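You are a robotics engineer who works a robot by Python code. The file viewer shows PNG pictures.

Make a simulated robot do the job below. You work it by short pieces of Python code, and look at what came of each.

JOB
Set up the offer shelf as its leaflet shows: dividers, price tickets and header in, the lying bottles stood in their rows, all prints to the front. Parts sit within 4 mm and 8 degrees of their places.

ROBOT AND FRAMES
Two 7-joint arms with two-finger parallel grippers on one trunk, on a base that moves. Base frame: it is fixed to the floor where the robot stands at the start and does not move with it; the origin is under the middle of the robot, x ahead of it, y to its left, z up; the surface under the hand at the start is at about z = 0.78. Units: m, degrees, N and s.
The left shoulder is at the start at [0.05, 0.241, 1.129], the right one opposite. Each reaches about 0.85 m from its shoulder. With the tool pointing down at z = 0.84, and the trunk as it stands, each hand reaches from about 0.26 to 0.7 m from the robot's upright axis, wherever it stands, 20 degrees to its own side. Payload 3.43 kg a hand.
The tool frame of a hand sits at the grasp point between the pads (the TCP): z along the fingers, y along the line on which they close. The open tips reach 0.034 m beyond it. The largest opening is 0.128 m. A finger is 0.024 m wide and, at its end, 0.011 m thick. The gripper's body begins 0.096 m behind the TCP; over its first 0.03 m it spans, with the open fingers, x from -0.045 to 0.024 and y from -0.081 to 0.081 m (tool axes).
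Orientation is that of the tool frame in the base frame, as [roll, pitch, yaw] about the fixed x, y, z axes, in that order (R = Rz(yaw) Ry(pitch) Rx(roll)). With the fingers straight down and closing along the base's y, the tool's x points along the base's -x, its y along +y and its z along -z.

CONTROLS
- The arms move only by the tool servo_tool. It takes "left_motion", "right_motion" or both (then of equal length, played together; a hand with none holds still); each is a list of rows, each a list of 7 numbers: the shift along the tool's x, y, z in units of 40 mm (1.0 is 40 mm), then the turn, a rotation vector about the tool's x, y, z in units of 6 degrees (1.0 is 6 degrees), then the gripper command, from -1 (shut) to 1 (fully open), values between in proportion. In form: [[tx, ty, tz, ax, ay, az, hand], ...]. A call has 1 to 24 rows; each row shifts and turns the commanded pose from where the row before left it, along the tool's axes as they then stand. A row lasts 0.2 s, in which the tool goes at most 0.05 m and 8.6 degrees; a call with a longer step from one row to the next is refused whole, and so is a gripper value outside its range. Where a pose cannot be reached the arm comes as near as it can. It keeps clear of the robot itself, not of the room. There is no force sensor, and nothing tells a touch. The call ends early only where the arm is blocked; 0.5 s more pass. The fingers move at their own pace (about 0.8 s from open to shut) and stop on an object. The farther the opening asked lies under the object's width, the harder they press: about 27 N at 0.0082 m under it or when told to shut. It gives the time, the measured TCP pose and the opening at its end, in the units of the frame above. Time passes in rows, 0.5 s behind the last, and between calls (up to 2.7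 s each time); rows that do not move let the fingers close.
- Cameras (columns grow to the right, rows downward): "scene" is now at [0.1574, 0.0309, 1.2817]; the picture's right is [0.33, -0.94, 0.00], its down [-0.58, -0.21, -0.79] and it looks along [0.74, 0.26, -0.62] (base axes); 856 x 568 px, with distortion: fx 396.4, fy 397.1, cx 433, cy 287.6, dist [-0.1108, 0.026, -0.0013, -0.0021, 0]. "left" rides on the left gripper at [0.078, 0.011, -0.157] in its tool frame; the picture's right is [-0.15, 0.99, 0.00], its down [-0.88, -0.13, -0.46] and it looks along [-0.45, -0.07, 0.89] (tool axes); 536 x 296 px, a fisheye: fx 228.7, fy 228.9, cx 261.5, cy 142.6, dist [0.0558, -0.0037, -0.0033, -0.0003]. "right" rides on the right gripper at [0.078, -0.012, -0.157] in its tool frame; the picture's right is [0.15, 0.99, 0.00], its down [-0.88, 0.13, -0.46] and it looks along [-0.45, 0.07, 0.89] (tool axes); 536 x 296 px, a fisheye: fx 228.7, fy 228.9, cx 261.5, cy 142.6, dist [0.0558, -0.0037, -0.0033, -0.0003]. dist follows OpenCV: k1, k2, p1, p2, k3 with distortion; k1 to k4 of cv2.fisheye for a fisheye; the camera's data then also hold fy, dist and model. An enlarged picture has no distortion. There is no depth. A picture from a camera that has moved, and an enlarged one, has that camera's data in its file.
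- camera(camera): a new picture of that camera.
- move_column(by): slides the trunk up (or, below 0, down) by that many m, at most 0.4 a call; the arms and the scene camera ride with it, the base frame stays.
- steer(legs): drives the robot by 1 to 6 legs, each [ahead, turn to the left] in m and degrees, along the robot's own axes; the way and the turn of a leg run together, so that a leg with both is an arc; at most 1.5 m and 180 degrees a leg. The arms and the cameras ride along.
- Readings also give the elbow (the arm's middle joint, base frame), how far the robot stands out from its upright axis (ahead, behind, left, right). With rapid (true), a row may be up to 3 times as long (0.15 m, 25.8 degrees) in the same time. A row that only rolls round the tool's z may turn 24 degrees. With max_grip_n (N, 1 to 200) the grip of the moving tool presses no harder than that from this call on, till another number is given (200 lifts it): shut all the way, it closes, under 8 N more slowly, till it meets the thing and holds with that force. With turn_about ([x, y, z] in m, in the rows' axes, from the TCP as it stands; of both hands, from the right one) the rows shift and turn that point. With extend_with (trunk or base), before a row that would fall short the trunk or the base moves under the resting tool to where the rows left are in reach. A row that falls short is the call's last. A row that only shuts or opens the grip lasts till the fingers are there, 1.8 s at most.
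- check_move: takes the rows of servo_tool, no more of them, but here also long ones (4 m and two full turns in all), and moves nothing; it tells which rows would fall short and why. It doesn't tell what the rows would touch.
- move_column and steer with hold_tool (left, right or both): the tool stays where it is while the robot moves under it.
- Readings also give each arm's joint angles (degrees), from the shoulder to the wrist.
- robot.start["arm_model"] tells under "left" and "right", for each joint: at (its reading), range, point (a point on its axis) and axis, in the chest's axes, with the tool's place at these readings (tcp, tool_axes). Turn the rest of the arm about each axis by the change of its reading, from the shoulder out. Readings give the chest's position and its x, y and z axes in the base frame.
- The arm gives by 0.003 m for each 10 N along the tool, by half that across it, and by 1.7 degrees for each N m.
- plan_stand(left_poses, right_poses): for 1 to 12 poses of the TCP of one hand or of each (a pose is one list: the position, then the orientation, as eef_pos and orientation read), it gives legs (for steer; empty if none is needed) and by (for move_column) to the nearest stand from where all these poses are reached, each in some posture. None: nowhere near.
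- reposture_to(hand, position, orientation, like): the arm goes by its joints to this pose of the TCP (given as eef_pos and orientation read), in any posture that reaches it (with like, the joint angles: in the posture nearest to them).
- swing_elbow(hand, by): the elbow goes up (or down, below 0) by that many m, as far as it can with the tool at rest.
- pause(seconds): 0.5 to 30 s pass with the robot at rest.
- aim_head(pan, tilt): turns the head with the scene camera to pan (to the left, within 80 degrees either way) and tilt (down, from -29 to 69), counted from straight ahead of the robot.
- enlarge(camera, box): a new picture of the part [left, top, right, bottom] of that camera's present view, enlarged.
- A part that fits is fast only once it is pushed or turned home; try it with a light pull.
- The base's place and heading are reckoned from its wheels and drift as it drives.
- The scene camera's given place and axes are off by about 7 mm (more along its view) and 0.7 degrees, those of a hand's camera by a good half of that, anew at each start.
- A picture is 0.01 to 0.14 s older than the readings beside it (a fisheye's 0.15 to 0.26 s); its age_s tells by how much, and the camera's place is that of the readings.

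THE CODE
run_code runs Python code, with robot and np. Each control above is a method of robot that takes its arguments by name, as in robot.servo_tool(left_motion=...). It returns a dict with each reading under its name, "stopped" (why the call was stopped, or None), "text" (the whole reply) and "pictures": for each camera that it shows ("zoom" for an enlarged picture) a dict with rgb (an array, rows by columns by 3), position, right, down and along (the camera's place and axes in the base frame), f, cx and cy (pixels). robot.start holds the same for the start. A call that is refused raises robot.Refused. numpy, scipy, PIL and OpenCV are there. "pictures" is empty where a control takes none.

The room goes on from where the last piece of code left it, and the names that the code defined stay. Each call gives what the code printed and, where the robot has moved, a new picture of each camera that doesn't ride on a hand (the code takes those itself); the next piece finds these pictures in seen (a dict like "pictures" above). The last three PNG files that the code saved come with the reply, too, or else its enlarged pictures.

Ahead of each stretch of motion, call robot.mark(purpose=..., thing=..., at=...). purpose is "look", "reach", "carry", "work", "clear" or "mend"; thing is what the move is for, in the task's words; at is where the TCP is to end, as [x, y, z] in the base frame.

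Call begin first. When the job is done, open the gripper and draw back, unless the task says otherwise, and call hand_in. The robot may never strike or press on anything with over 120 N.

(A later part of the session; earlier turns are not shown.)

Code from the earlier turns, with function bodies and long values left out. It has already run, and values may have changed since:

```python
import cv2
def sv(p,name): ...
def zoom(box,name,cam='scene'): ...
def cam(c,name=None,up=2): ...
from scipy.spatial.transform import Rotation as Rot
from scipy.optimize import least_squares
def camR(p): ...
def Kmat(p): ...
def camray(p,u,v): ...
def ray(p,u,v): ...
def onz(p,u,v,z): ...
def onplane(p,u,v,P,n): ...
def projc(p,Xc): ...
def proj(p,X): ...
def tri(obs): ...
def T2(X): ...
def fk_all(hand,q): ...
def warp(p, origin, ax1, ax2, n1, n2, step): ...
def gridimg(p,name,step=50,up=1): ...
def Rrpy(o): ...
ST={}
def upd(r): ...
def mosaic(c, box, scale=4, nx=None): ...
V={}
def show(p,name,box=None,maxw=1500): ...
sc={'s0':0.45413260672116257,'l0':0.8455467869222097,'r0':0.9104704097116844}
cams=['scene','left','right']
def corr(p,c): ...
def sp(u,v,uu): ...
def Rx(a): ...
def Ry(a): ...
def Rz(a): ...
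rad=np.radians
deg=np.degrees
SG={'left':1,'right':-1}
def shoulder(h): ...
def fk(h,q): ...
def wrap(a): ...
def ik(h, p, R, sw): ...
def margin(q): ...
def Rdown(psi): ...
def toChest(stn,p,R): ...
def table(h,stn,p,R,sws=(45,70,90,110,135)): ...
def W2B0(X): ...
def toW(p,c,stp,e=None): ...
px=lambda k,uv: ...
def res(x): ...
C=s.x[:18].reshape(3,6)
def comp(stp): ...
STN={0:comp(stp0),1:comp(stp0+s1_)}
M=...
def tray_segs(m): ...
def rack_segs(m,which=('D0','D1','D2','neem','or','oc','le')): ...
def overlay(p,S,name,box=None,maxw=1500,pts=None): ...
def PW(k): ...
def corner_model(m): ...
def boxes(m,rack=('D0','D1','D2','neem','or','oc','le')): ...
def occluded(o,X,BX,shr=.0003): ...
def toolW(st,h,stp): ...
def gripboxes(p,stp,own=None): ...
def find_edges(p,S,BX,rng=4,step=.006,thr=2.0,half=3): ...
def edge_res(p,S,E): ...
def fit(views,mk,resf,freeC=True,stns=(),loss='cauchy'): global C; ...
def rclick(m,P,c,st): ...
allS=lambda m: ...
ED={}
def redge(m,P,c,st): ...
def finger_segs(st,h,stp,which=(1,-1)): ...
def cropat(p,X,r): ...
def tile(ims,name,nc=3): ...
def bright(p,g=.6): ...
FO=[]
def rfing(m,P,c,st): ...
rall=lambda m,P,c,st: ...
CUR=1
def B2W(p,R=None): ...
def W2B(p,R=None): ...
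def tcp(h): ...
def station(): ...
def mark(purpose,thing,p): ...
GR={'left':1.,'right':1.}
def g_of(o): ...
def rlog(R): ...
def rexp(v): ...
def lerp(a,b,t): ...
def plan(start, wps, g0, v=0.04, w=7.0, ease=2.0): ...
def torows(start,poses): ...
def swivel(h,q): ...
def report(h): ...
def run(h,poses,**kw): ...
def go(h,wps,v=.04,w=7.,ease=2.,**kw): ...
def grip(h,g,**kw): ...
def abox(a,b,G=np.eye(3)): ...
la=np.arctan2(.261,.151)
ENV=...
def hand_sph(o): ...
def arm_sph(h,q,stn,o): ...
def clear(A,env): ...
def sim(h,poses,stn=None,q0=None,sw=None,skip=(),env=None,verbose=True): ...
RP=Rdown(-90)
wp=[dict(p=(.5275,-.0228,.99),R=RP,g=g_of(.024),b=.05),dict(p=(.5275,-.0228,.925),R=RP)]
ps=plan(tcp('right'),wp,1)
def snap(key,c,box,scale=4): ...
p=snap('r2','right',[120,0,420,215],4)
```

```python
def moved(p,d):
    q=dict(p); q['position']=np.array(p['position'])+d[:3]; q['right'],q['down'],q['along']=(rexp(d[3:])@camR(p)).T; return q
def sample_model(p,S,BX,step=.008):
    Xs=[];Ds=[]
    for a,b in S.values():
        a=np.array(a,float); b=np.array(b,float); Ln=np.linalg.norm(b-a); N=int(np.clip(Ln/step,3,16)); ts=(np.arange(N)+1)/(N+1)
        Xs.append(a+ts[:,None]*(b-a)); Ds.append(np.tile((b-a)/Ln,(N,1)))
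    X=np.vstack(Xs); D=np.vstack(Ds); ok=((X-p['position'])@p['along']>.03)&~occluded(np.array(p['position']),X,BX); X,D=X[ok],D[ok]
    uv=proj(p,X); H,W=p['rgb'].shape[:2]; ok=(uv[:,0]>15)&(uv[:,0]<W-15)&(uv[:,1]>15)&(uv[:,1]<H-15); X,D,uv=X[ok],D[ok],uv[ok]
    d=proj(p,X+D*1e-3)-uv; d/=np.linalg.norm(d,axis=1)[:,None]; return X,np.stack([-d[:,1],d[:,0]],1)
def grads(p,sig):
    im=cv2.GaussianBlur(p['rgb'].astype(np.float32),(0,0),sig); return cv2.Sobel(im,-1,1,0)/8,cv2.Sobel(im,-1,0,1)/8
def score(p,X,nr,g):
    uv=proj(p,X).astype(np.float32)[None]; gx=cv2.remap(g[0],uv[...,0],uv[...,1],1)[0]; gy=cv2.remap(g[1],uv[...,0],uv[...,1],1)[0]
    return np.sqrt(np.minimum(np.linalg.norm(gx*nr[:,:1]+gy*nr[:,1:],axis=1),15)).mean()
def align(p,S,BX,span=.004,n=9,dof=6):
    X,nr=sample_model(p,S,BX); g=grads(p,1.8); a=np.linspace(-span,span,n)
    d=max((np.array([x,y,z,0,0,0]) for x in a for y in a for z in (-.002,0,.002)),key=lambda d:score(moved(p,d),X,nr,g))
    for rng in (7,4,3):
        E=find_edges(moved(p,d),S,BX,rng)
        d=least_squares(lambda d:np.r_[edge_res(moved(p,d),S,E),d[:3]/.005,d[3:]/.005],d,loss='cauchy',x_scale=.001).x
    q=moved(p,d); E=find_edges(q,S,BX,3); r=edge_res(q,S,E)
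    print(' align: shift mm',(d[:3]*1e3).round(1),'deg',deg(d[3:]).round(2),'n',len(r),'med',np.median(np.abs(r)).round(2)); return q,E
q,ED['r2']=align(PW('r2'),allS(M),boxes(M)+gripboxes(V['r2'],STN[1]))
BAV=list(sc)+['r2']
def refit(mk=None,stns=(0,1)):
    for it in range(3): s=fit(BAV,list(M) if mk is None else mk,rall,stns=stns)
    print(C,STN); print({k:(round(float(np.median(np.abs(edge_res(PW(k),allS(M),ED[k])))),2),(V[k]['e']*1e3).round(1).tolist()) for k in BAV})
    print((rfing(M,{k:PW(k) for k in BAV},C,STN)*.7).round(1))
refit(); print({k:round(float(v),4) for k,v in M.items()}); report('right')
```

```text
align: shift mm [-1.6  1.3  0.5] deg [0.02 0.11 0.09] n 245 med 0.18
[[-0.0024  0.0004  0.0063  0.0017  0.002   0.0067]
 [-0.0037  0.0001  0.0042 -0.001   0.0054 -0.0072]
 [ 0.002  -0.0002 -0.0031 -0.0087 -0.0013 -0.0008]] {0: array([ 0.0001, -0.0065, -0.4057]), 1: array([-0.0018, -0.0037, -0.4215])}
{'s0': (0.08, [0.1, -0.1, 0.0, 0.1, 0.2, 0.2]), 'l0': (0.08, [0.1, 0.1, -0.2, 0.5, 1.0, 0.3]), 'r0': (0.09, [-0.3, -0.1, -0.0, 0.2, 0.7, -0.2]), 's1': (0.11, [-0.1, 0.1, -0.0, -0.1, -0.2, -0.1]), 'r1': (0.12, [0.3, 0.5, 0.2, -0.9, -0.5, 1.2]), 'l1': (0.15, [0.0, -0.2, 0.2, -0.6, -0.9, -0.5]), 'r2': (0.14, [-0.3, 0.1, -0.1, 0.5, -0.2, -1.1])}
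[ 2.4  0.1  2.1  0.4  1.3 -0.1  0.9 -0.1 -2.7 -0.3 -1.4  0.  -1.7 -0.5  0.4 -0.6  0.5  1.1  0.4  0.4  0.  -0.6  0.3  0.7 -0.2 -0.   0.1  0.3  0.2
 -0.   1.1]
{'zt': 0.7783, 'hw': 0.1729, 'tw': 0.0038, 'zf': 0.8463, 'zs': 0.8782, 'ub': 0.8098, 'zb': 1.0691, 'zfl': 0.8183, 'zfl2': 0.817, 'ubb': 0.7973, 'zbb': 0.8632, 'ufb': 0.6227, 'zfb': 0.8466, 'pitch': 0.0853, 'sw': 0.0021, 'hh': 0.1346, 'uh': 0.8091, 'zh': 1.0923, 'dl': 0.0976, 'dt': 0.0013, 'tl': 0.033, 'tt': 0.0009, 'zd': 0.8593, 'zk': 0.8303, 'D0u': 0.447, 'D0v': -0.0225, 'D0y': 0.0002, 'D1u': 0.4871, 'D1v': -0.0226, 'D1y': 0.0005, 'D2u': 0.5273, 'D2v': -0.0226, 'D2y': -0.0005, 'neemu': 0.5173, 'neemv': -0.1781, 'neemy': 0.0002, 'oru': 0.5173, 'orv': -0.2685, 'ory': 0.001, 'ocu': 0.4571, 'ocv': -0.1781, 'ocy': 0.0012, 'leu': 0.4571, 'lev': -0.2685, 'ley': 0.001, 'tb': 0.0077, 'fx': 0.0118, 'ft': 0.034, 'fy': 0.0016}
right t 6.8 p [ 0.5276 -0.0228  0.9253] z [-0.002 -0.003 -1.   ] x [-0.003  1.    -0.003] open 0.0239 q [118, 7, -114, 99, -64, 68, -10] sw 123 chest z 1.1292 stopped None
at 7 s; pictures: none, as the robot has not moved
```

```python
for k in BAV:
    h=V[k]['cam']
    if h=='scene': continue
    st=V[k]['st']; R=Rrpy(st[h+'_orientation']); d=R.T@(V[k]['position']-np.array(st[h+'_eef_pos'])); Rc=R.T@camR(V[k])
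    pf,Rf,_,_=fk(h,np.array(st[h+'_joint angles'])); CH=np.array(st['chest axes']).T
    print(k,d,deg(rlog(Rc)).round(2),'fk-read',(CH@pf+st['chest position']-st[h+'_eef_pos'])*1e3)
```

```text
l0 [ 0.078   0.0106 -0.1582] [-20.07 -23.31  96.4 ] fk-read [-0.1071 -0.4706  0.1689]
r0 [ 0.0762 -0.0121 -0.1581] [-22.23 -19.31  80.  ] fk-read [-0.0145  0.0298 -0.1244]
r1 [ 0.0785 -0.0128 -0.1568] [-22.34 -19.37  79.82] fk-read [-0.4395 -1.0065  0.3654]
l1 [ 0.078   0.0118 -0.1583] [-20.09 -23.24  96.4 ] fk-read [-0.2282 -0.6133  1.6427]
r2 [ 0.0766 -0.0112 -0.1572] [-22.39 -19.31  79.88] fk-read [-0.2796 -0.4926  0.5613]
at 7 s; pictures: none, as the robot has not moved
```

```python
MNT={'right':(np.array([.078,-.012,-.157]),rexp(rad([-22.32,-19.33,79.9]))),'left':(np.array([.078,.011,-.157]),rexp(rad([-20.08,-23.27,96.4])))}
def toW(p,c,stp,e=None):
    e=np.zeros(6) if e is None else e; h=p['cam']
    if h=='scene': R=camR(p); pos=np.array(p['position']); t=pos; T=R
    else:
        t=np.array(p['st'][h+'_eef_pos']); T=Rrpy(p['st'][h+'_orientation']); pos=t+T@MNT[h][0]; R=T@MNT[h][1]
    pos=pos+R@c[:3]; R=R@rexp(c[3:]); G=Rz(stp[2]); o=np.array([stp[0],stp[1],0]); E=rexp(e[3:]); tw=G@t+o
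    q={k:p[k] for k in p if k in('rgb','f','fy','cx','cy','dist','model','cam')}
    q['position']=tw+e[:3]+E@(G@(pos-t)); q['right'],q['down'],q['along']=(E@G@R).T; q['tool']=(tw+e[:3],E@G@T); return q
def fit(views,mk,resf,freeC=True,stns=()):
    global C
    x0=np.r_[[M[k] for k in mk],C.ravel() if freeC else [],np.ravel([STN[s] for s in stns]),np.ravel([V[k]['e'] for k in views])]
    sg=np.array([[.0008]*3+[.001]*3 if V[k]['cam']=='scene' else [.0004]*3+[.001]*3 for k in views])
    def un(x):
        m=dict(M); m.update(zip(mk,x[:len(mk)])); i=len(mk); c=C
        if freeC: c=x[i:i+18].reshape(3,6); i+=18
        st=dict(STN)
        for s in stns: st[s]=x[i:i+3]; i+=3
        return m,c,st,x[i:].reshape(-1,6)
    def f(x):
        m,c,st,e=un(x); P={k:toW(V[k],c[cams.index(V[k]['cam'])],st[V[k]['stn']],e[i]) for i,k in enumerate(views)}
        r=resf(m,P,c,st); r=np.sign(r)*np.sqrt(np.log1p(r*r))
        return np.r_[r,c[0,:3]/.005,c[0,3:]/.008,c[1:,:3].ravel()/.003,c[1:,3:].ravel()/.005,(e/sg).ravel(),(x[:len(mk)]-x0[:len(mk)])/.02]
    s=least_squares(f,x0,x_scale=.001,max_nfev=25)
    m,c,st,e=un(s.x); M.update(m); C=c.copy(); STN.update(st)
    for i,k in enumerate(views): V[k]['e']=e[i].copy()
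    return s
def rfing(m,P,c,st):
    r=[]
    for k,h,s,sx,uv in FO:
        if k not in P: continue
        own=V[k]['cam']==h; t,R=P[k]['tool'] if own else toolW(V[k]['st'],h,st[V[k]['stn']])
        X=t+R@[sx*m['fx'],s*(V[k]['st'][h+'_opening']/2+m['fy']),m['ft']]
        d=np.linalg.norm(X-P[k]['position']); r+=list((proj(P[k],X)[0]-uv)/P[k]['f']*d/(.0004 if own else .0007))
    return np.array(r+[(m['fx']-.0115)/.001,(m['ft']-.034)/.0004,m['fy']/.001])
def redge(m,P,c,st):
    S=allS(m); return np.concatenate([edge_res(P[k],S,ED[k])/.8 for k in P])
s=fit(list(sc),[],rclick,stns=(0,1))
for k in BAV: V[k]['e']=np.zeros(6)
refit(); print({k:round(float(v),4) for k,v in M.items()}); report('right')
```

```text
[[-0.0037  0.0003  0.0069  0.0017  0.0028  0.0075]
 [-0.0029  0.0002  0.0039 -0.0018  0.0048 -0.0059]
 [ 0.003   0.0003 -0.0027 -0.0084 -0.0017  0.0005]] {0: array([ 0.0005, -0.0081, -0.4048]), 1: array([-0.0017, -0.006 , -0.42  ])}
{'s0': (0.08, [0.2, -0.4, -0.1, -0.1, -0.1, 0.0]), 'l0': (0.07, [-0.1, -0.2, -0.2, 0.7, 0.3, 0.3]), 'r0': (0.09, [0.1, -0.0, -0.1, 0.6, -0.0, -0.8]), 's1': (0.11, [-0.1, 0.5, -0.0, 0.1, 0.1, -0.2]), 'r1': (0.11, [0.3, -0.0, -0.2, -0.5, -0.4, -0.5]), 'l1': (0.14, [0.1, 0.1, 0.3, -0.5, -0.7, 0.0]), 'r2': (0.14, [-0.1, 0.1, 0.3, -0.2, 0.1, 1.2])}
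[ 0.5 -0.3  0.1  0.1  0.2  0.  -0.5 -0.3 -0.7 -0.8 -0.3 -0.4 -0.6 -1.  -0.1 -0.6 -0.   2.2  0.5  1.5 -0.1 -0.5  1.3  0.6  0.6 -0.   0.4  0.1  0.1
 -0.1  0.7]
{'zt': 0.7793, 'hw': 0.1724, 'tw': 0.0038, 'zf': 0.847, 'zs': 0.8789, 'ub': 0.8092, 'zb': 1.0692, 'zfl': 0.8191, 'zfl2': 0.8179, 'ubb': 0.7968, 'zbb': 0.8639, 'ufb': 0.6227, 'zfb': 0.8472, 'pitch': 0.085, 'sw': 0.0021, 'hh': 0.1342, 'uh': 0.8086, 'zh': 1.0923, 'dl': 0.0974, 'dt': 0.0013, 'tl': 0.0329, 'tt': 0.0009, 'zd': 0.8599, 'zk': 0.8311, 'D0u': 0.4474, 'D0v': -0.0228, 'D0y': 0.0003, 'D1u': 0.4875, 'D1v': -0.0228, 'D1y': 0.0006, 'D2u': 0.5275, 'D2v': -0.0228, 'D2y': -0.0004, 'neemu': 0.5175, 'neemv': -0.1779, 'neemy': 0.0002, 'oru': 0.5175, 'orv': -0.2681, 'ory': 0.001, 'ocu': 0.4574, 'ocv': -0.178, 'ocy': 0.0011, 'leu': 0.4574, 'lev': -0.2681, 'ley': 0.001, 'tb': 0.0077, 'fx': 0.0117, 'ft': 0.034, 'fy': 0.0011}
right t 6.8 p [ 0.5277 -0.0242  0.9253] z [-0.002 -0.003 -1.   ] x [-0.004  1.    -0.003] open 0.0239 q [118, 7, -114, 99, -64, 68, -10] sw 123 chest z 1.1292 stopped None
at 7 s; pictures: none, as the robot has not moved
```

```python
go('right',[dict(p=(.5275,-.0228,.864),R=RP)],v=.025)
grip('right',-1)
G_D=tcp('right')
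```

```text
right t 8.3 p [ 0.5276 -0.0222  0.8627] z [ 0.005 -0.    -1.   ] x [0.001 1.    0.   ] open 0.0239 q [112, 5, -119, 99, -71, 62, -6] sw 124 chest z 1.1292 stopped None
   rows 5 err mm [ 0.1  0.6 -1.3] deg [-0.   -0.3  -0.06]
right t 9.0 p [ 0.5279 -0.0222  0.8626] z [ 0.007  0.002 -1.   ] x [-0.001  1.     0.002] open 0.002 q [112, 5, -119, 99, -71, 62, -6] sw 124 chest z 1.1292 stopped None
at 9 s; pictures: scene
```

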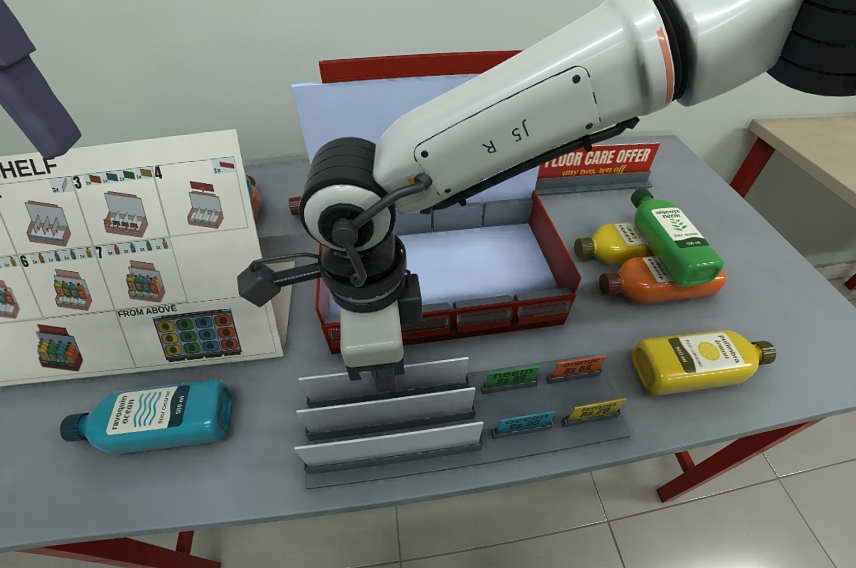

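```python
R0_=Rdown(0); SLOT=[-.033,-.118,-.203]; UD=.7100
mark('carry','divider',(UD,SLOT[0],.895))
wp=[dict(p=(.5275,-.0226,.905),R=RP,v=.025,b=.005),dict(p=(.5275,-.0226,.968),R=RP,b=.02),dict(p=(.69,SLOT[0],.968),R=R0_,b=.012),dict(p=(UD-.003,SLOT[0],.955),R=R0_,v=.02)]
ps=plan(tcp('right'),wp,-1); sim('right',ps,skip=('rackD',)); run('right',ps)
p=snap('r3','right',[190,0,340,225],5); s_=snap('s3','scene',[330,170,440,345],6)
def plate_segs(c,R,hl,ht,H,name='P'):
    # c: middle of top edge; R columns: along length, across, down
    f=lambda a,b,d:c+R@[a,b,d]; S={}
    for sb in (1,-1):
        S[name+'t%d'%sb]=(f(hl,sb*ht,0),f(-hl,sb*ht,0)); S[name+'b%d'%sb]=(f(hl,sb*ht,H),f(-hl,sb*ht,H))
        for sa in (1,-1): S[name+'v%d%d'%(sa,sb)]=(f(sa*hl,sb*ht,0),f(sa*hl,sb*ht,H))
    for sa in (1,-1):
        for d in (0,H): S[name+'e%d%d'%(sa,d>0)]=(f(sa*hl,ht,d),f(sa*hl,-ht,d))
    return S
t,R=tcp('right'); PS=plate_segs(t+R@[0,0,.003],R,.0975,.0014,.07)
a=overlay(bright(p,.8),{**tray_segs(M),**PS},None,None,700); b=overlay(bright(s_,.8),{**tray_segs(M),**PS},None,None,700); tile([a,b],'z1.png',2)
```

```text
sim 19 rows; qmin [108, -6, -118, 45, -70, 62, -136] qmax [121, 7, -112, 99, -56, 83, -6] {}
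right t 13.3 p [ 0.7076 -0.0324  0.9542] z [-0.003 -0.002 -1.   ] x [-1.     0.003  0.003] open 0.0019 q [102, -4, -103, 45, -72, 89, -133] sw 107 chest z 1.1297 stopped None
   rows 19 err mm [ 0.6  0.6 -0.8] deg [-0.1   0.2  -0.16]
at 13 s; pictures: scene, z1.png
```

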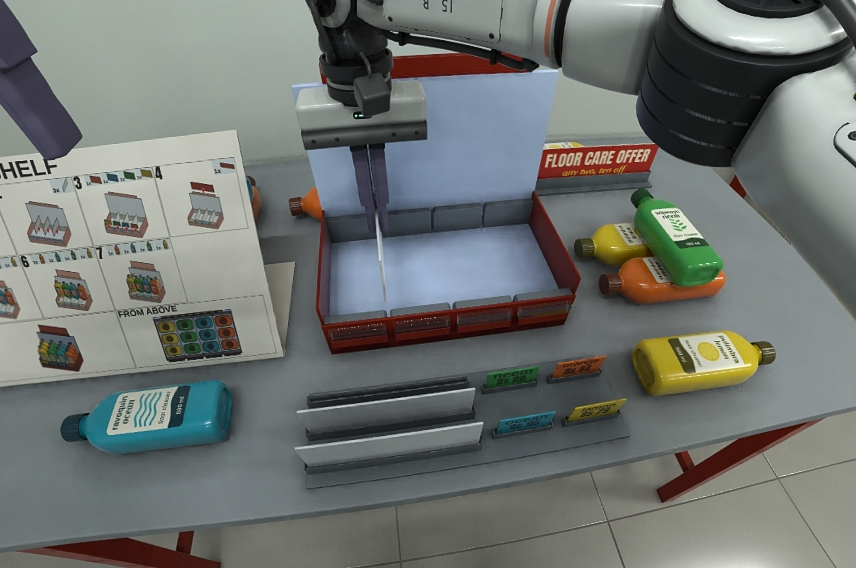

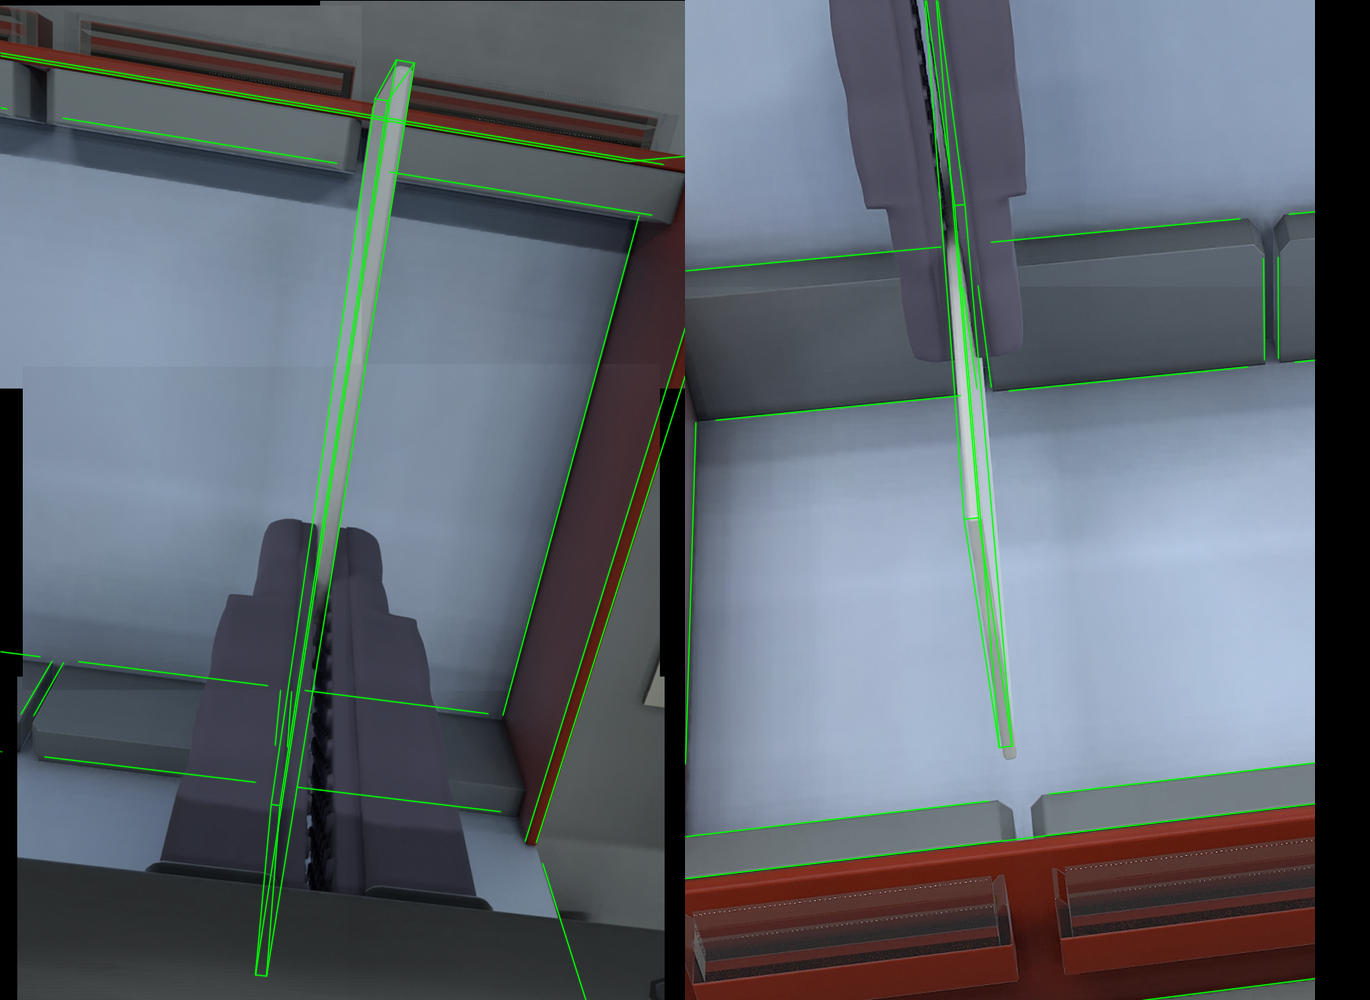

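```python
RACK=['D0','D1','neem','or','oc','le']; EXTRA=[]
def curS(m): return {**tray_segs(m),**rack_segs(m,RACK)}
def plate_box(c,R,hl,ht,H): return (R,c+R@[0,0,H/2],np.array([hl,ht,H/2]))
def alignv(k,extra=(),span=.002,n=5):
    BX=boxes(M,RACK)+gripboxes(V[k],STN[V[k]['stn']])+list(extra)+EXTRA
    p=PW(k); S=curS(M); X,nr=sample_model(p,S,BX); g=grads(p,1.8); a=np.linspace(-span,span,n)
    d=max((np.array([x,y,z,0,0,0]) for x in a for y in a for z in (-.001,0,.001)),key=lambda d:score(moved(p,d),X,nr,g))
    for rng in (5,4,3):
        E=find_edges(moved(p,d),S,BX,rng)
        d=least_squares(lambda d:np.r_[(lambda r:np.sign(r)*np.sqrt(np.log1p(r*r)))(edge_res(moved(p,d),S,E)/.8),d[:3]/.001,d[3:]/.0015],d,x_scale=.001).x
    q=moved(p,d); E=find_edges(q,S,BX,3); r=edge_res(q,S,E); ED[k]=E
    if 'tool' in p:
        t,R=p['tool']; q['tool']=(q['position']+rexp(d[3:])@(t-p['position']),rexp(d[3:])@R); print('  tool shift',((q['tool'][0]-t)*1e3).round(1),end='')
    print(' ',k,'shift mm',(d[:3]*1e3).round(1),'deg',deg(d[3:]).round(2),'n',len(r),'med',np.median(np.abs(r)).round(2)); return q
def fit_plate(Ps,ks,c,R,hl,ht,H,freeH=False,sig=(.002,.001,.002,.01,.015,.01),rngs=(8,5,3,3)):
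    x=np.zeros(7); pose=lambda x:(c+R@x[:3],R@rexp(x[3:6]),hl,ht,H+x[6])
    for rng in rngs:
        Es=[find_edges(p,plate_segs(*pose(x)),[plate_box(*pose(x))]+boxes(M,RACK)+EXTRA+gripboxes(V[k],STN[CUR]),rng,step=.004) for p,k in zip(Ps,ks)]
        f=lambda x:np.r_[(lambda r:np.sign(r)*np.sqrt(np.log1p(r*r)))(np.concatenate([edge_res(p,plate_segs(*pose(x)),E) for p,E in zip(Ps,Es)])/1.),x[:6]/sig,x[6]/(.01 if freeH else 1e-5)]
        x=least_squares(f,x,x_scale=.001).x
    print(' plate shift mm',(x[:3]*1e3).round(1),'deg',deg(x[3:6]).round(2),'H',round(H+x[6],4),[ (sum(len(e) for e in E.values()),round(float(np.median(np.abs(np.r_[edge_res(p,plate_segs(*pose(x)),E),0]))),2)) for p,E in zip(Ps,Es)])
    return pose(x)
def corners(c,R,hl,ht,H): return np.array([c+R@[a*hl,0,d] for d in (0,H) for a in (1,-1)])
t,R=tcp('right'); pb=plate_box(t+R@[0,0,.003],R,.1,.003,.078)
Pr=alignv('r3',[pb]); Ps=alignv('s3',[pb])
pl=fit_plate([Pr,Ps],['r3','s3'],t+R@[0,0,.003],R,.0975,.0013,.075,freeH=True); print(corners(*pl))
c=corners(*pl); S={**tray_segs(M),**plate_segs(*pl)}
tile([overlay(bright(Pr,.8),S,None,cropat(Pr,c[2],110),450),overlay(bright(Ps,.8),S,None,cropat(Ps,c[2],90),450),overlay(bright(Ps,.8),S,None,cropat(Ps,c[0],90),450)],'z1.png',3)
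```

```text
tool shift [-1.7 -0.2 -0.5]  r3 shift mm [-1.6 -0.4 -0.4] deg [0.03 0.04 0.06] n 112 med 0.25
  tool shift [0.  0.3 0.3]  s3 shift mm [0.  0.3 0.3] deg [0.02 0.03 0.02] n 83 med 0.22
 plate shift mm [0.2 0.  1.6] deg [ 0.09  0.76 -0.12] H 0.0798 [(54, 0.31), (75, 0.42)]
[[ 0.6099 -0.0323  0.9512]
 [ 0.8049 -0.0325  0.9479]
 [ 0.6085 -0.0326  0.8714]
 [ 0.8035 -0.0327  0.8682]]
at 13 s; pictures: z1.png
```

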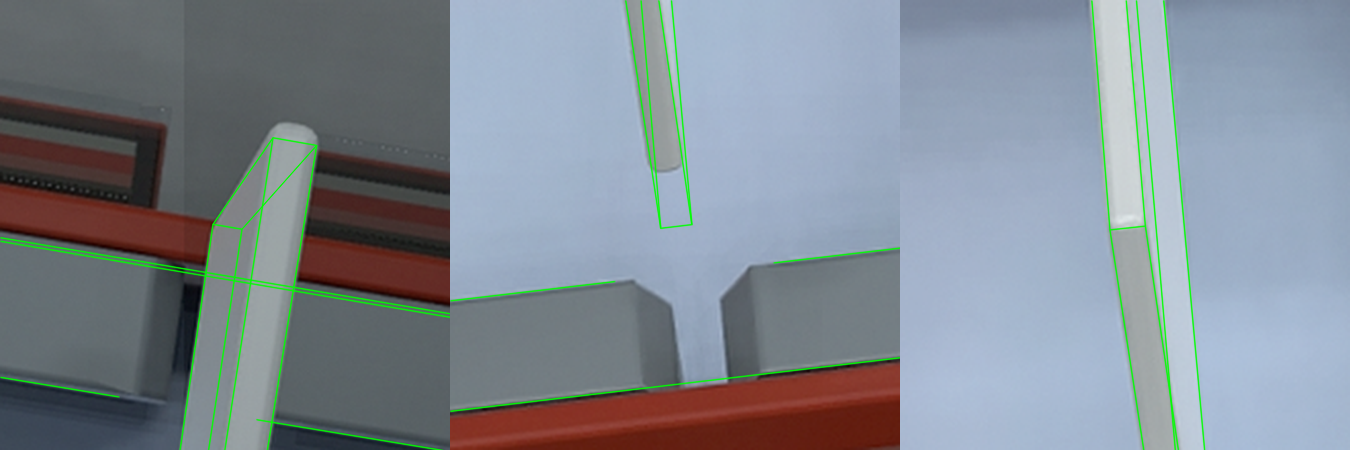

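```python
def unc(box,size,uv):
    box=[int(b) for b in box]; s=size/(box[2]-box[0]); return (np.array(uv)+.5)/s-.5+box[:2]
o_top=[unc(cropat(Pr,c[2],110),450,(296,124)),unc(cropat(Ps,c[0],90),450,(227,222))]
o_bot=[unc(cropat(Pr,c[2],110),450,(229,227)),unc(cropat(Ps,c[2],90),450,(215,170))]
BAV+=['r3','s3']; refit()
for it in range(2):
    for k in ('r3','s3'): ED[k]=find_edges(PW(k),curS(M),boxes(M,RACK)+gripboxes(V[k],STN[1])+[pb],4)
    for i in range(2): fit(BAV,list(M),rall,stns=(0,1))
print({k:round(float(v),4) for k,v in M.items() if len(k)<5}); print(V['r3']['e'],V['s3']['e'],C)
Pr,Ps=PW('r3'),PW('s3')
print({n:edge_res(Pr,curS(M),{n:e}).mean().round(1) for n,e in ED['r3'].items()})
print('top',tri([(Pr,*o_top[0]),(Ps,*o_top[1])]),'bot',tri([(Pr,*o_bot[0]),(Ps,*o_bot[1])]),'tool',Pr['tool'][0],tcp('right')[0])
overlay(bright(Pr,.8),tray_segs(M),'z1.png',cropat(Pr,(.617,-.045,.847),230),800);
```

```text
[[-0.0044  0.0002  0.007   0.0021  0.0036  0.0085]
 [-0.0028  0.0011  0.0038 -0.0015  0.0046 -0.0046]
 [ 0.0031  0.0001 -0.0029 -0.0084 -0.0018  0.0018]] {0: array([ 0.0002, -0.0088, -0.4033]), 1: array([-0.0021, -0.007 , -0.4185])}
{'s0': (0.08, [0.2, -0.6, -0.2, -0.3, -0.2, -0.1]), 'l0': (0.06, [-0.2, -0.1, -0.2, 0.8, 0.4, 0.3]), 'r0': (0.1, [0.1, -0.1, -0.1, 0.4, -0.2, -0.8]), 's1': (0.11, [-0.1, 0.4, 0.0, 0.1, 0.0, -0.3]), 'r1': (0.15, [0.7, -0.0, -0.1, -0.7, -0.7, -0.5]), 'l1': (0.14, [0.1, 0.2, 0.2, -0.5, -0.8, 0.1]), 'r2': (0.16, [0.3, 0.1, 0.5, -0.1, 0.1, 1.1]), 'r3': (0.15, [-0.9, -0.2, -0.5, 0.4, 0.6, 0.0]), 's3': (0.14, [0.0, 0.3, 0.1, 0.3, 0.1, 0.2])}
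[ 0.3 -0.2  0.1  0.1 -0.   0.5 -0.6  0.  -0.6 -0.4 -0.2 -0.2 -0.5 -0.6 -0.3 -2.2 -0.1  0.5  0.4  0.2 -0.2 -1.9  1.1  1.   0.3  0.3  0.5  0.3  0.1
 -0.   0.8]
{'zt': 0.7796, 'hw': 0.1724, 'tw': 0.0038, 'zf': 0.8474, 'zs': 0.8793, 'ub': 0.8092, 'zb': 1.0695, 'zfl': 0.8194, 'zfl2': 0.8182, 'ubb': 0.7969, 'zbb': 0.8643, 'ufb': 0.6231, 'zfb': 0.8471, 'sw': 0.0021, 'hh': 0.1342, 'uh': 0.8086, 'zh': 1.0923, 'dl': 0.0974, 'dt': 0.0013, 'tl': 0.0329, 'tt': 0.0009, 'zd': 0.86, 'zk': 0.8312, 'D0u': 0.4476, 'D0v': -0.0229, 'D0y': 0.0004, 'D1u': 0.4876, 'D1v': -0.0229, 'D1y': 0.0007, 'D2u': 0.5277, 'D2v': -0.0229, 'D2y': -0.0004, 'oru': 0.5177, 'orv': -0.2681, 'ory': 0.0011, 'ocu': 0.4576, 'ocv': -0.178, 'ocy': 0.0012, 'leu': 0.4576, 'lev': -0.2681, 'ley': 0.0011, 'tb': 0.0077, 'fx': 0.0117, 'ft': 0.034, 'fy': 0.0011}
[-0.0009 -0.0002 -0.0005  0.0003  0.0005 -0.0001] [0.     0.0003 0.0001 0.0003 0.0001 0.0002] [[-0.0044  0.0002  0.007   0.0021  0.0036  0.0085]
 [-0.0028  0.0011  0.0038 -0.0015  0.0046 -0.0046]
 [ 0.0031  0.0001 -0.0029 -0.0084 -0.0019  0.0018]]
{'ftopin': np.float64(0.4), 'stoL': np.float64(-0.3), 'stiL': np.float64(0.0), 'flL': np.float64(0.2), 'fbt0': np.float64(-0.1), 'bbf1': np.float64(-0.1), 'bbt1': np.float64(0.1), 'fbt1': np.float64(-0.3), 'bs1L': np.float64(0.0), 'bs1R': np.float64(0.0)}
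top (array([ 0.6096, -0.0324,  0.9523]), [0.0001, 0.0001]) bot (array([ 0.6095, -0.0324,  0.8781]), [0.0001, 0.0001]) tool [ 0.7065 -0.0326  0.9537] [ 0.7073 -0.0324  0.9542]
at 13 s; pictures: z1.png
```

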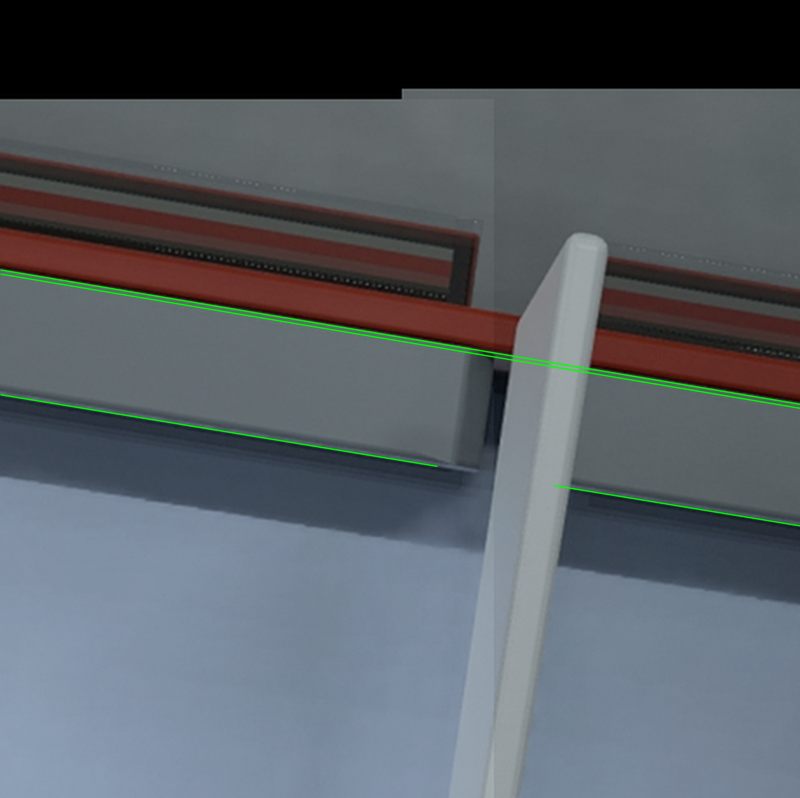

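```python
go('right',[dict(p=(.7103,SLOT[0],.950),R=R0_,b=.002,v=.01),dict(p=(.7103,SLOT[0],.914),R=R0_,v=.012)],ease=1.)
def zoomW(c,X,r):
    # enlarged picture round a point of the tray frame; r in native px
    base=robot.camera(camera=c)['pictures'][c]; base=dict(base,cam=c,st=dict(ST),stn=CUR); uv=proj(PW(base),X)[0]; W,H=(856,568) if c=='scene' else (536,296)
    rx=r*1.5 if c=='scene' else r
    bx=[int(np.clip(uv[0]-rx,0,W-20)),int(np.clip(uv[1]-r,0,H-20)),int(np.clip(uv[0]+rx,20,W)),int(np.clip(uv[1]+r,20,H))]
    z=dict(robot.enlarge(camera=c,box=bx)['pictures']['zoom']); z.update(cam=c,st={k:v for k,v in ST.items() if k not in('text','arm_model')},stn=CUR,e=np.zeros(6),rgb=np.asarray(z['rgb']).astype(np.uint8)); return z
a=zoomW('scene',(.615,SLOT[0],.855),40); b=zoomW('right',(.615,SLOT[0],.85),30)
tile([a['rgb'][:,150:700],bright(b,.8)['rgb']],'z1.png',2)
```

```text
right t 14.7 p [ 0.7095 -0.0344  0.9146] z [-0.002 -0.002 -1.   ] x [-1.    -0.002  0.002] open 0.0019 q [98, -4, -104, 46, -74, 86, -133] sw 107 chest z 1.1297 stopped None
   rows 5 err mm [-0.8 -1.4  0.6] deg [-0.1   0.1   0.12]
at 15 s; pictures: scene, z1.png
```

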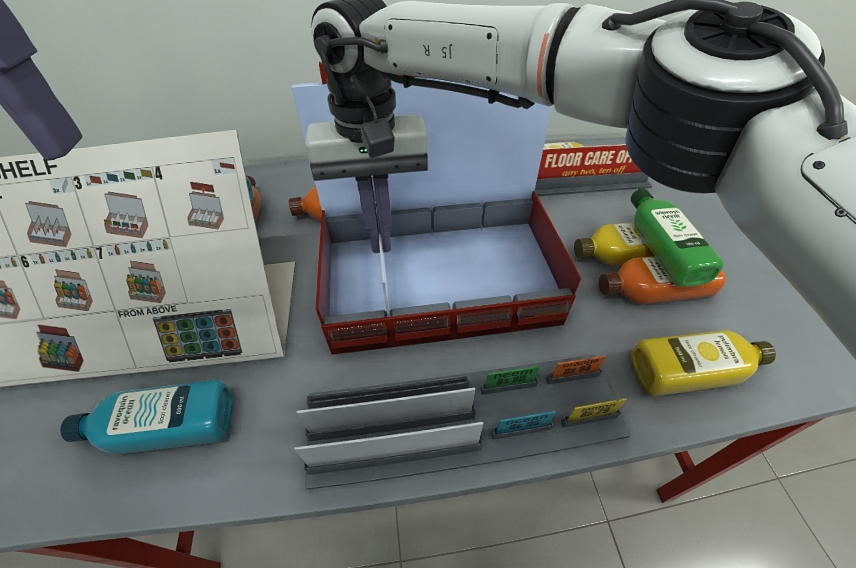

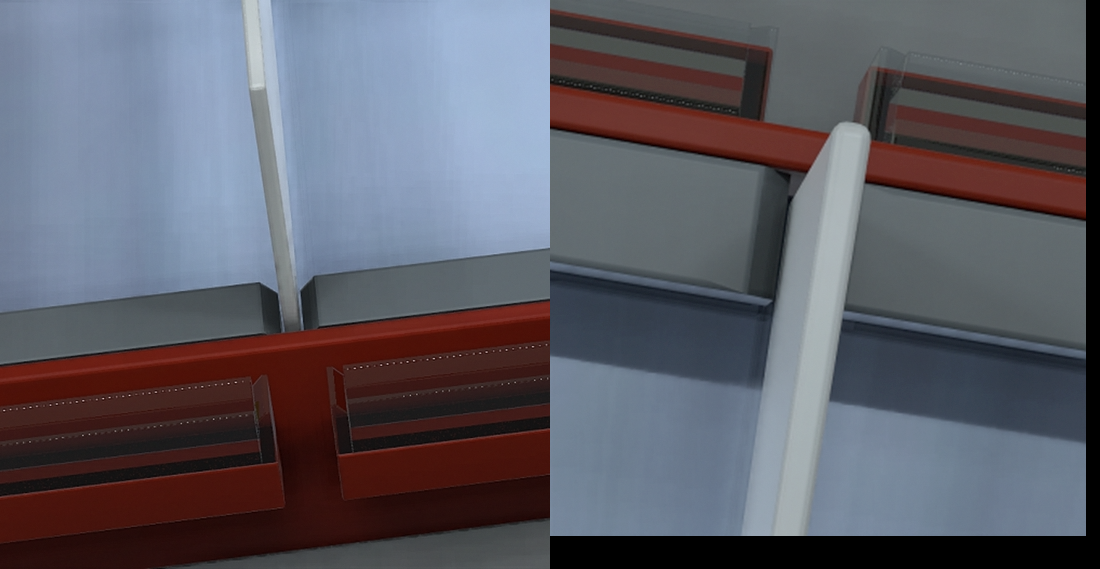

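```python
CMD={'right':(np.array([.7095,-.0333,.9138]),R0_.copy()),'left':tcp('left')}
def run(h,poses,K=.3,**kw):
    n=len(poses); k=int(np.ceil(n/24)); cuts=[round(n*i/k) for i in range(k+1)]
    for a,b in zip(cuts,cuts[1:]):
        r=upd(robot.servo_tool(**{h+'_motion':torows(CMD[h],poses[a:b])},**kw)); GR[h]=poses[b-1][2]
        m=tcp(h); ep=m[0]-poses[b-1][0]; er=deg(rlog(m[1]@poses[b-1][1].T))
        CMD[h]=lerp(poses[b-1][:2],m,K)
        if r['stopped'] or np.linalg.norm(ep)>.012:
            CMD[h]=m; print('!!',r['stopped'],ep,er); print(r['text'][:300]); report(h); raise RuntimeError('stopped')
    report(h); print('   rows',n,'err mm',(ep*1e3).round(1),'deg',er.round(2)); return r
def go(h,wps,v=.04,w=7.,ease=2.,**kw): return run(h,plan(CMD[h],wps,GR[h],v,w,ease),**kw)
def rel(h,d,v=.012,g=None,**kw):
    p,R=CMD[h]; return go(h,[dict(p=p+d,R=R,g=GR[h] if g is None else g)],v=v,ease=1.,**kw)
mark('work','divider',(UD,SLOT[0],.8945))
rel('right',[0,0,-.0238],v=.008,K=0)
a=zoomW('scene',(.615,SLOT[0],.87),40); b=zoomW('right',(.615,SLOT[0],.85),30)
PS=plate_segs(np.array([UD,SLOT[0],.8938]),R0_,.0975,.0014,.075)
tile([overlay(PW(a),{**PS,**tray_segs(M)},None,(150,0,700,569),550),overlay(bright(PW(b),.8),{**PS,**tray_segs(M)},None,None,536)],'z1.png',2)
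```

```text
right t 15.8 p [ 0.708  -0.0343  0.8974] z [-0.003  0.003 -1.   ] x [-1.    -0.002  0.003] open 0.0019 q [96, -3, -105, 46, -75, 84, -132] sw 106 chest z 1.1295 stopped None
   rows 4 err mm [-1.5 -1.   7.4] deg [0.2  0.2  0.12]
at 16 s; pictures: scene, z1.png
```

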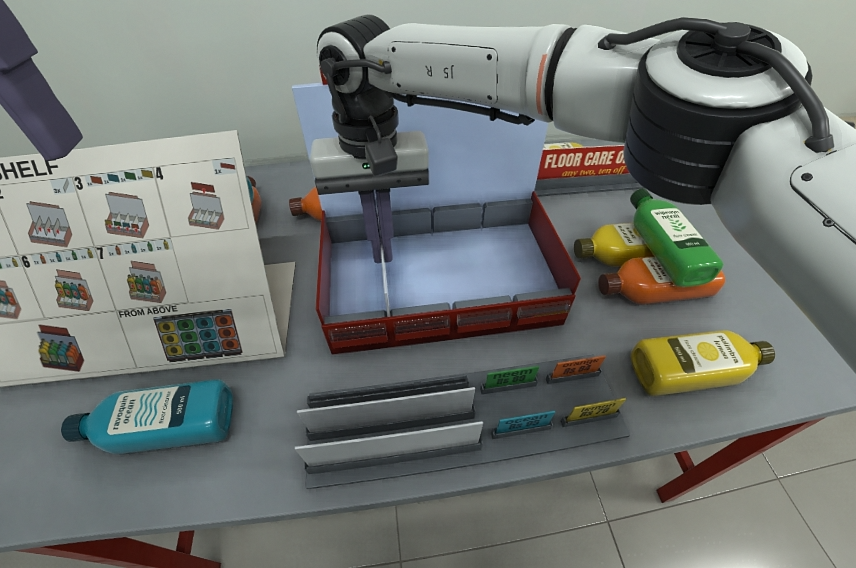

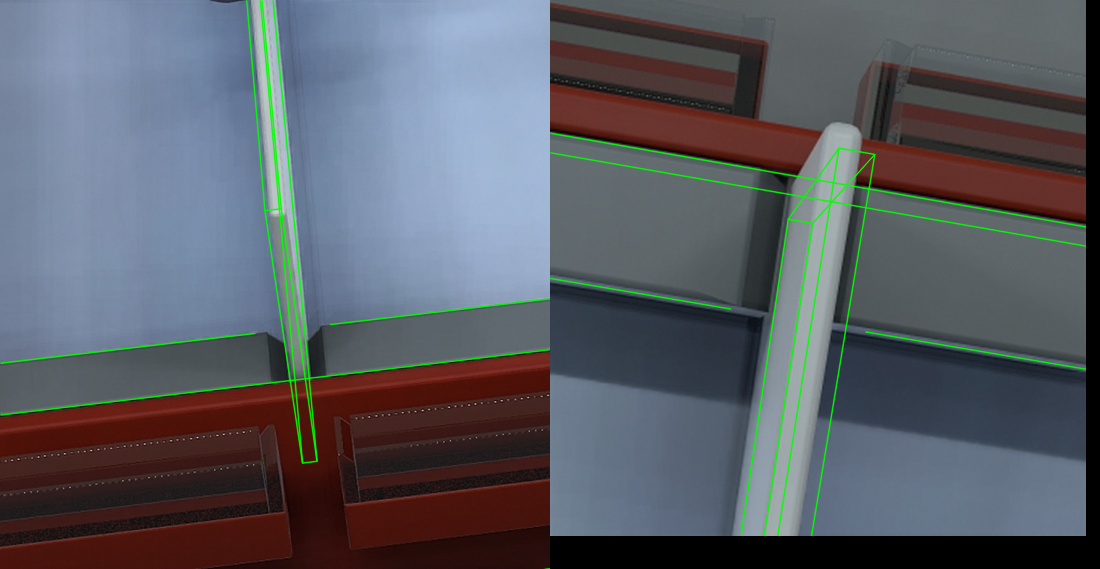

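```python
print(tri([(PW(a),427,214),(PW(b),293,124)]))
p=snap('r4','right',[190,0,340,225],5); s_=snap('s4','scene',[330,180,440,345],6)
pb=plate_box(np.array([UD,SLOT[0],.896]),R0_,.1,.003,.078)
Pr=alignv('r4',[pb]); Ps=alignv('s4',[pb])
tile([overlay(bright(Pr,.8),{},None,cropat(Pr,(.6125,SLOT[0],.894),110),450),overlay(bright(Ps,.8),{},None,cropat(Ps,(.6125,SLOT[0],.894),90),450),overlay(bright(Ps,.8),{},None,cropat(Ps,(.70,SLOT[0],.85),300),450)],'z1.png',3)
```

```text
(array([ 0.611 , -0.034 ,  0.8941]), [0.0003, 0.0003])
  tool shift [-0.3  0.7 -0.8]  r4 shift mm [-0.3  0.7 -0.8] deg [ 0.01 -0.   -0.02] n 66 med 0.27
  tool shift [-0.2  0.3  0. ]  s4 shift mm [-0.2  0.3  0. ] deg [ 0.02 -0.01  0.01] n 77 med 0.08
at 16 s; pictures: z1.png
```

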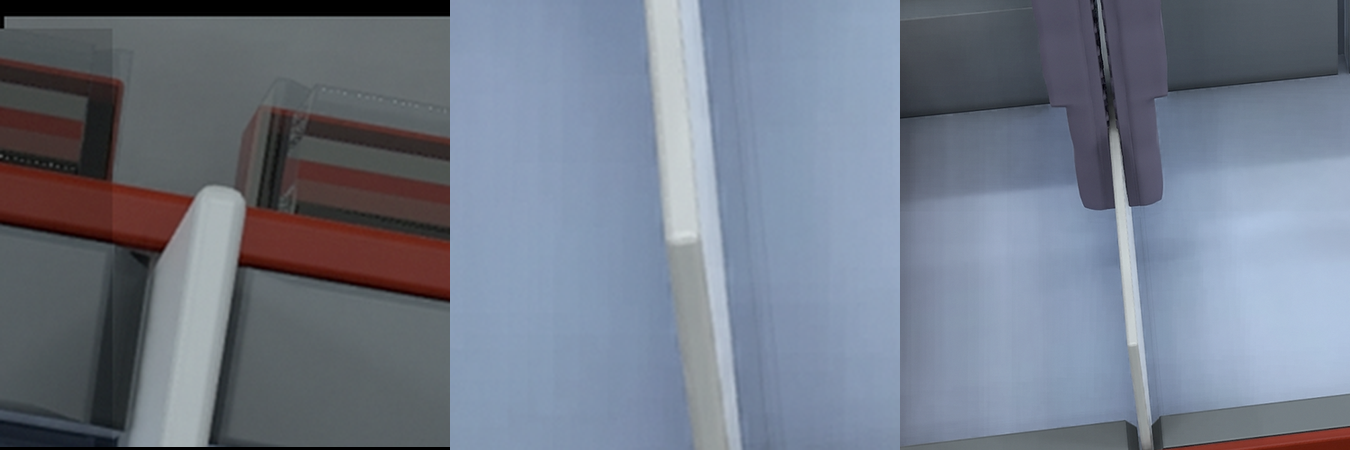

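```python
print(tri([(Pr,*unc(cropat(Pr,(.6125,SLOT[0],.894),110),450,(220,187))),(Ps,*unc(cropat(Ps,(.6125,SLOT[0],.894),90),450,(233,241)))]))
X=(.6125,SLOT[0],.88); a=zoomW('scene',X,40)
rel('right',[0,0,.014],v=.006,K=0,max_grip_n=1.5)
b=zoomW('scene',X,40)
tile([a['rgb'][:,200:650],b['rgb'][:,200:650]],'z1.png',2)
```

```text
(array([ 0.6107, -0.0335,  0.8942]), [0.0002, 0.0002])
right t 17.2 p [ 0.7092 -0.0343  0.9051] z [-0.002  0.007 -1.   ] x [-1.    -0.     0.002] open 0.003 q [97, -3, -104, 46, -74, 84, -133] sw 106 chest z 1.1308 stopped None
   rows 4 err mm [-0.3 -1.   1.1] deg [0.4  0.1  0.02]
at 17 s; pictures: scene, z1.png
```

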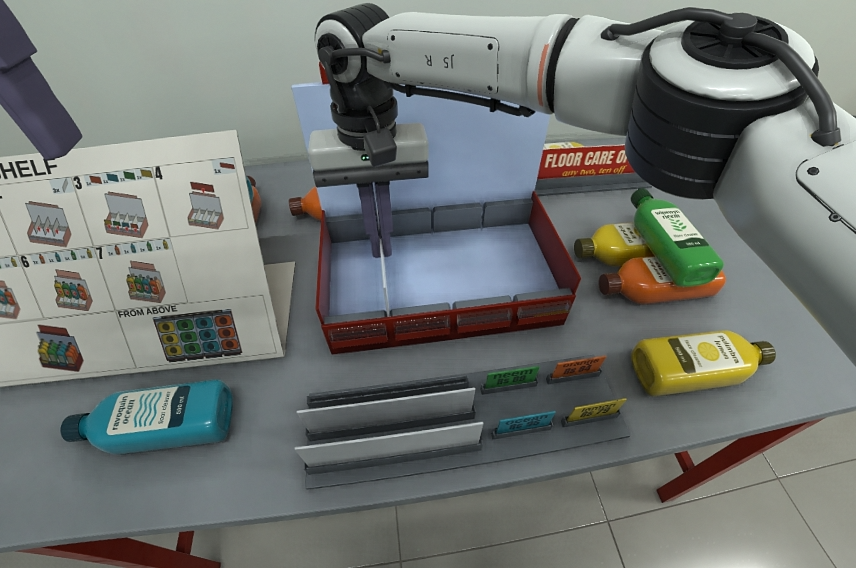

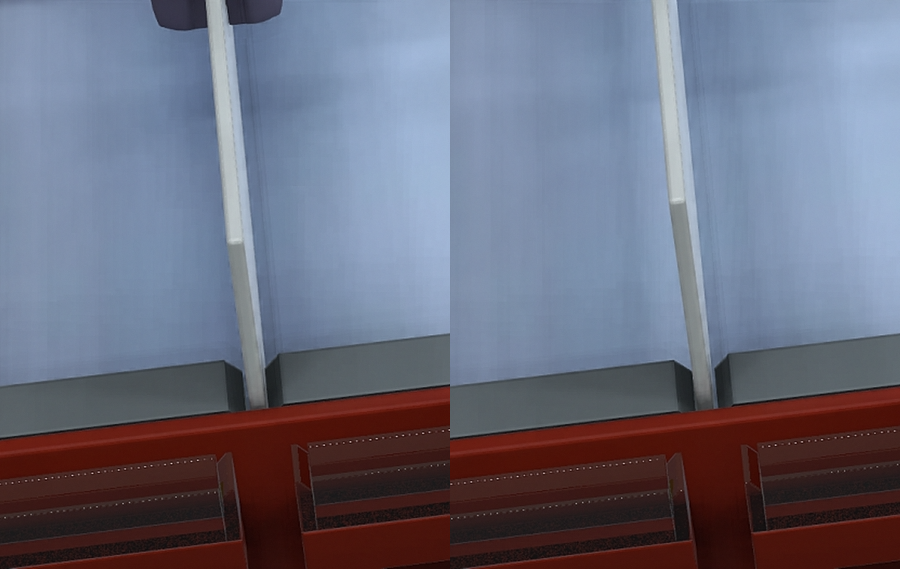

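```python
p=snap('r5','right',[190,0,340,225],5); s_=snap('s5','scene',[330,180,440,345],6)
pb=plate_box(np.array([UD,SLOT[0],.905]),R0_,.1,.003,.085)
Pr=alignv('r5',[pb]); Ps=alignv('s5',[pb]); Xc=(.6125,SLOT[0],.903)
tile([overlay(bright(Pr,.8),{},None,cropat(Pr,Xc,110),450),overlay(bright(Ps,.8),{},None,cropat(Ps,Xc,90),450),overlay(bright(Pr,.8),{},None,cropat(Pr,(.66,SLOT[0],.85),500),450)],'z1.png',3)
print(Pr['tool'][0])
```

```text
tool shift [-0.3  1.   0.3]  r5 shift mm [-0.3  0.9  0.3] deg [ 0.03 -0.01  0.05] n 73 med 0.1
  tool shift [-0.3  0.2  0.2]  s5 shift mm [-0.3  0.2  0.2] deg [ 0.02 -0.01  0.01] n 76 med 0.08
[ 0.709  -0.0333  0.9054]
at 17 s; pictures: z1.png
```

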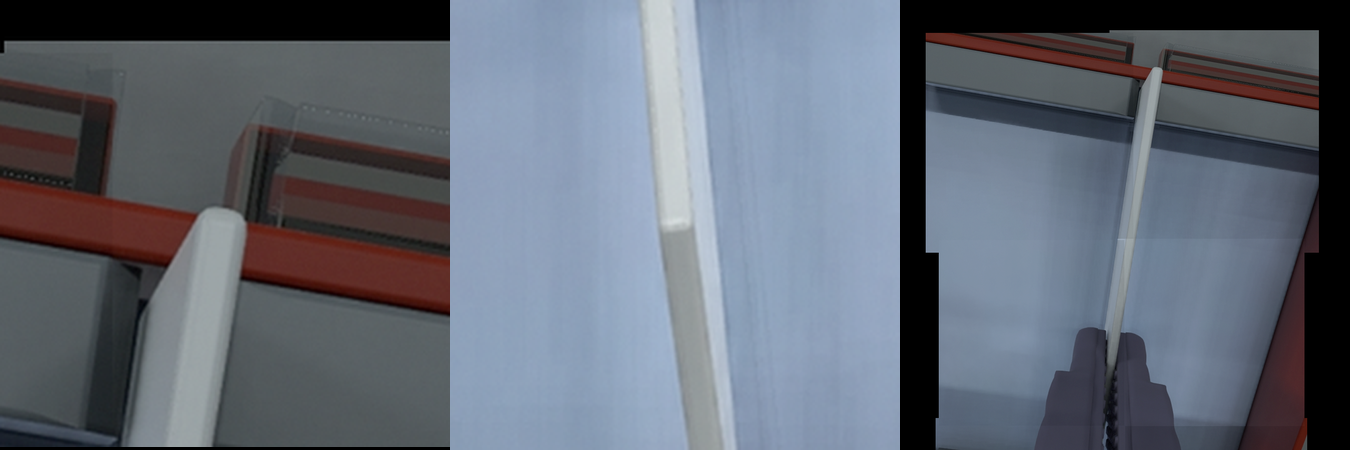

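```python
print(tri([(Pr,*unc(cropat(Pr,Xc,110),450,(223,208))),(Ps,*unc(cropat(Ps,Xc,90),450,(227,229)))]))
CMD['right']=(np.array([.709,-.0331,.905]),R0_.copy())
mark('mend','divider',(UD,SLOT[0],.8965))
go('right',[dict(p=(.7098,-.0331,.943),R=R0_,b=0,v=.015)],ease=1.,K=0,max_grip_n=200)
go('right',[dict(p=(.7098,-.0331,.905),R=R0_,b=.002,v=.015),dict(p=(.7098,-.0331,.8885),R=R0_,v=.008)],ease=1.,K=0)
a=zoomW('scene',X,40)
mark('work','divider',(UD,SLOT[0],.901))
def hold(h,n,g=None,**kw):
    p,R=CMD[h]; return run(h,[(p,R,GR[h] if g is None else g)]*n,K=0,**kw)
p,R=CMD['right']
run('right',[(p+[0,0,d],R,-1) for d in (.004,.007,.007,.007,.007,.009,.011,.013)],K=0,max_grip_n=1)
b=zoomW('scene',X,40)
tile([a['rgb'][:,200:650],b['rgb'][:,200:650]],'z1.png',2)
```

```text
(array([ 0.6118, -0.0332,  0.9034]), [0.0001, 0.0001])
right t 18.3 p [ 0.7095 -0.0355  0.9443] z [-0.002  0.007 -1.   ] x [-1.    -0.     0.002] open 0.002 q [100, -3, -102, 45, -73, 88, -133] sw 106 chest z 1.1308 stopped None
   rows 4 err mm [-0.3 -2.4  1.3] deg [0.4  0.1  0.02]
right t 19.8 p [ 0.7096 -0.0334  0.8952] z [-0.002  0.007 -1.   ] x [-1.    -0.     0.002] open 0.002 q [96, -4, -104, 45, -75, 84, -133] sw 105 chest z 1.131 stopped None
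   rows 6 err mm [-0.2 -0.3  6.7] deg [0.4  0.1  0.02]
right t 21.6 p [ 0.7087 -0.0338  0.9011] z [-0.005 -0.002 -1.   ] x [-1.    -0.002  0.005] open 0.0029 q [96, -4, -104, 45, -75, 85, -133] sw 106 chest z 1.1304 stopped None
   rows 8 err mm [-1.1 -0.7 -0.4] deg [-0.1   0.3   0.12]
at 22 s; pictures: scene, z1.png
```

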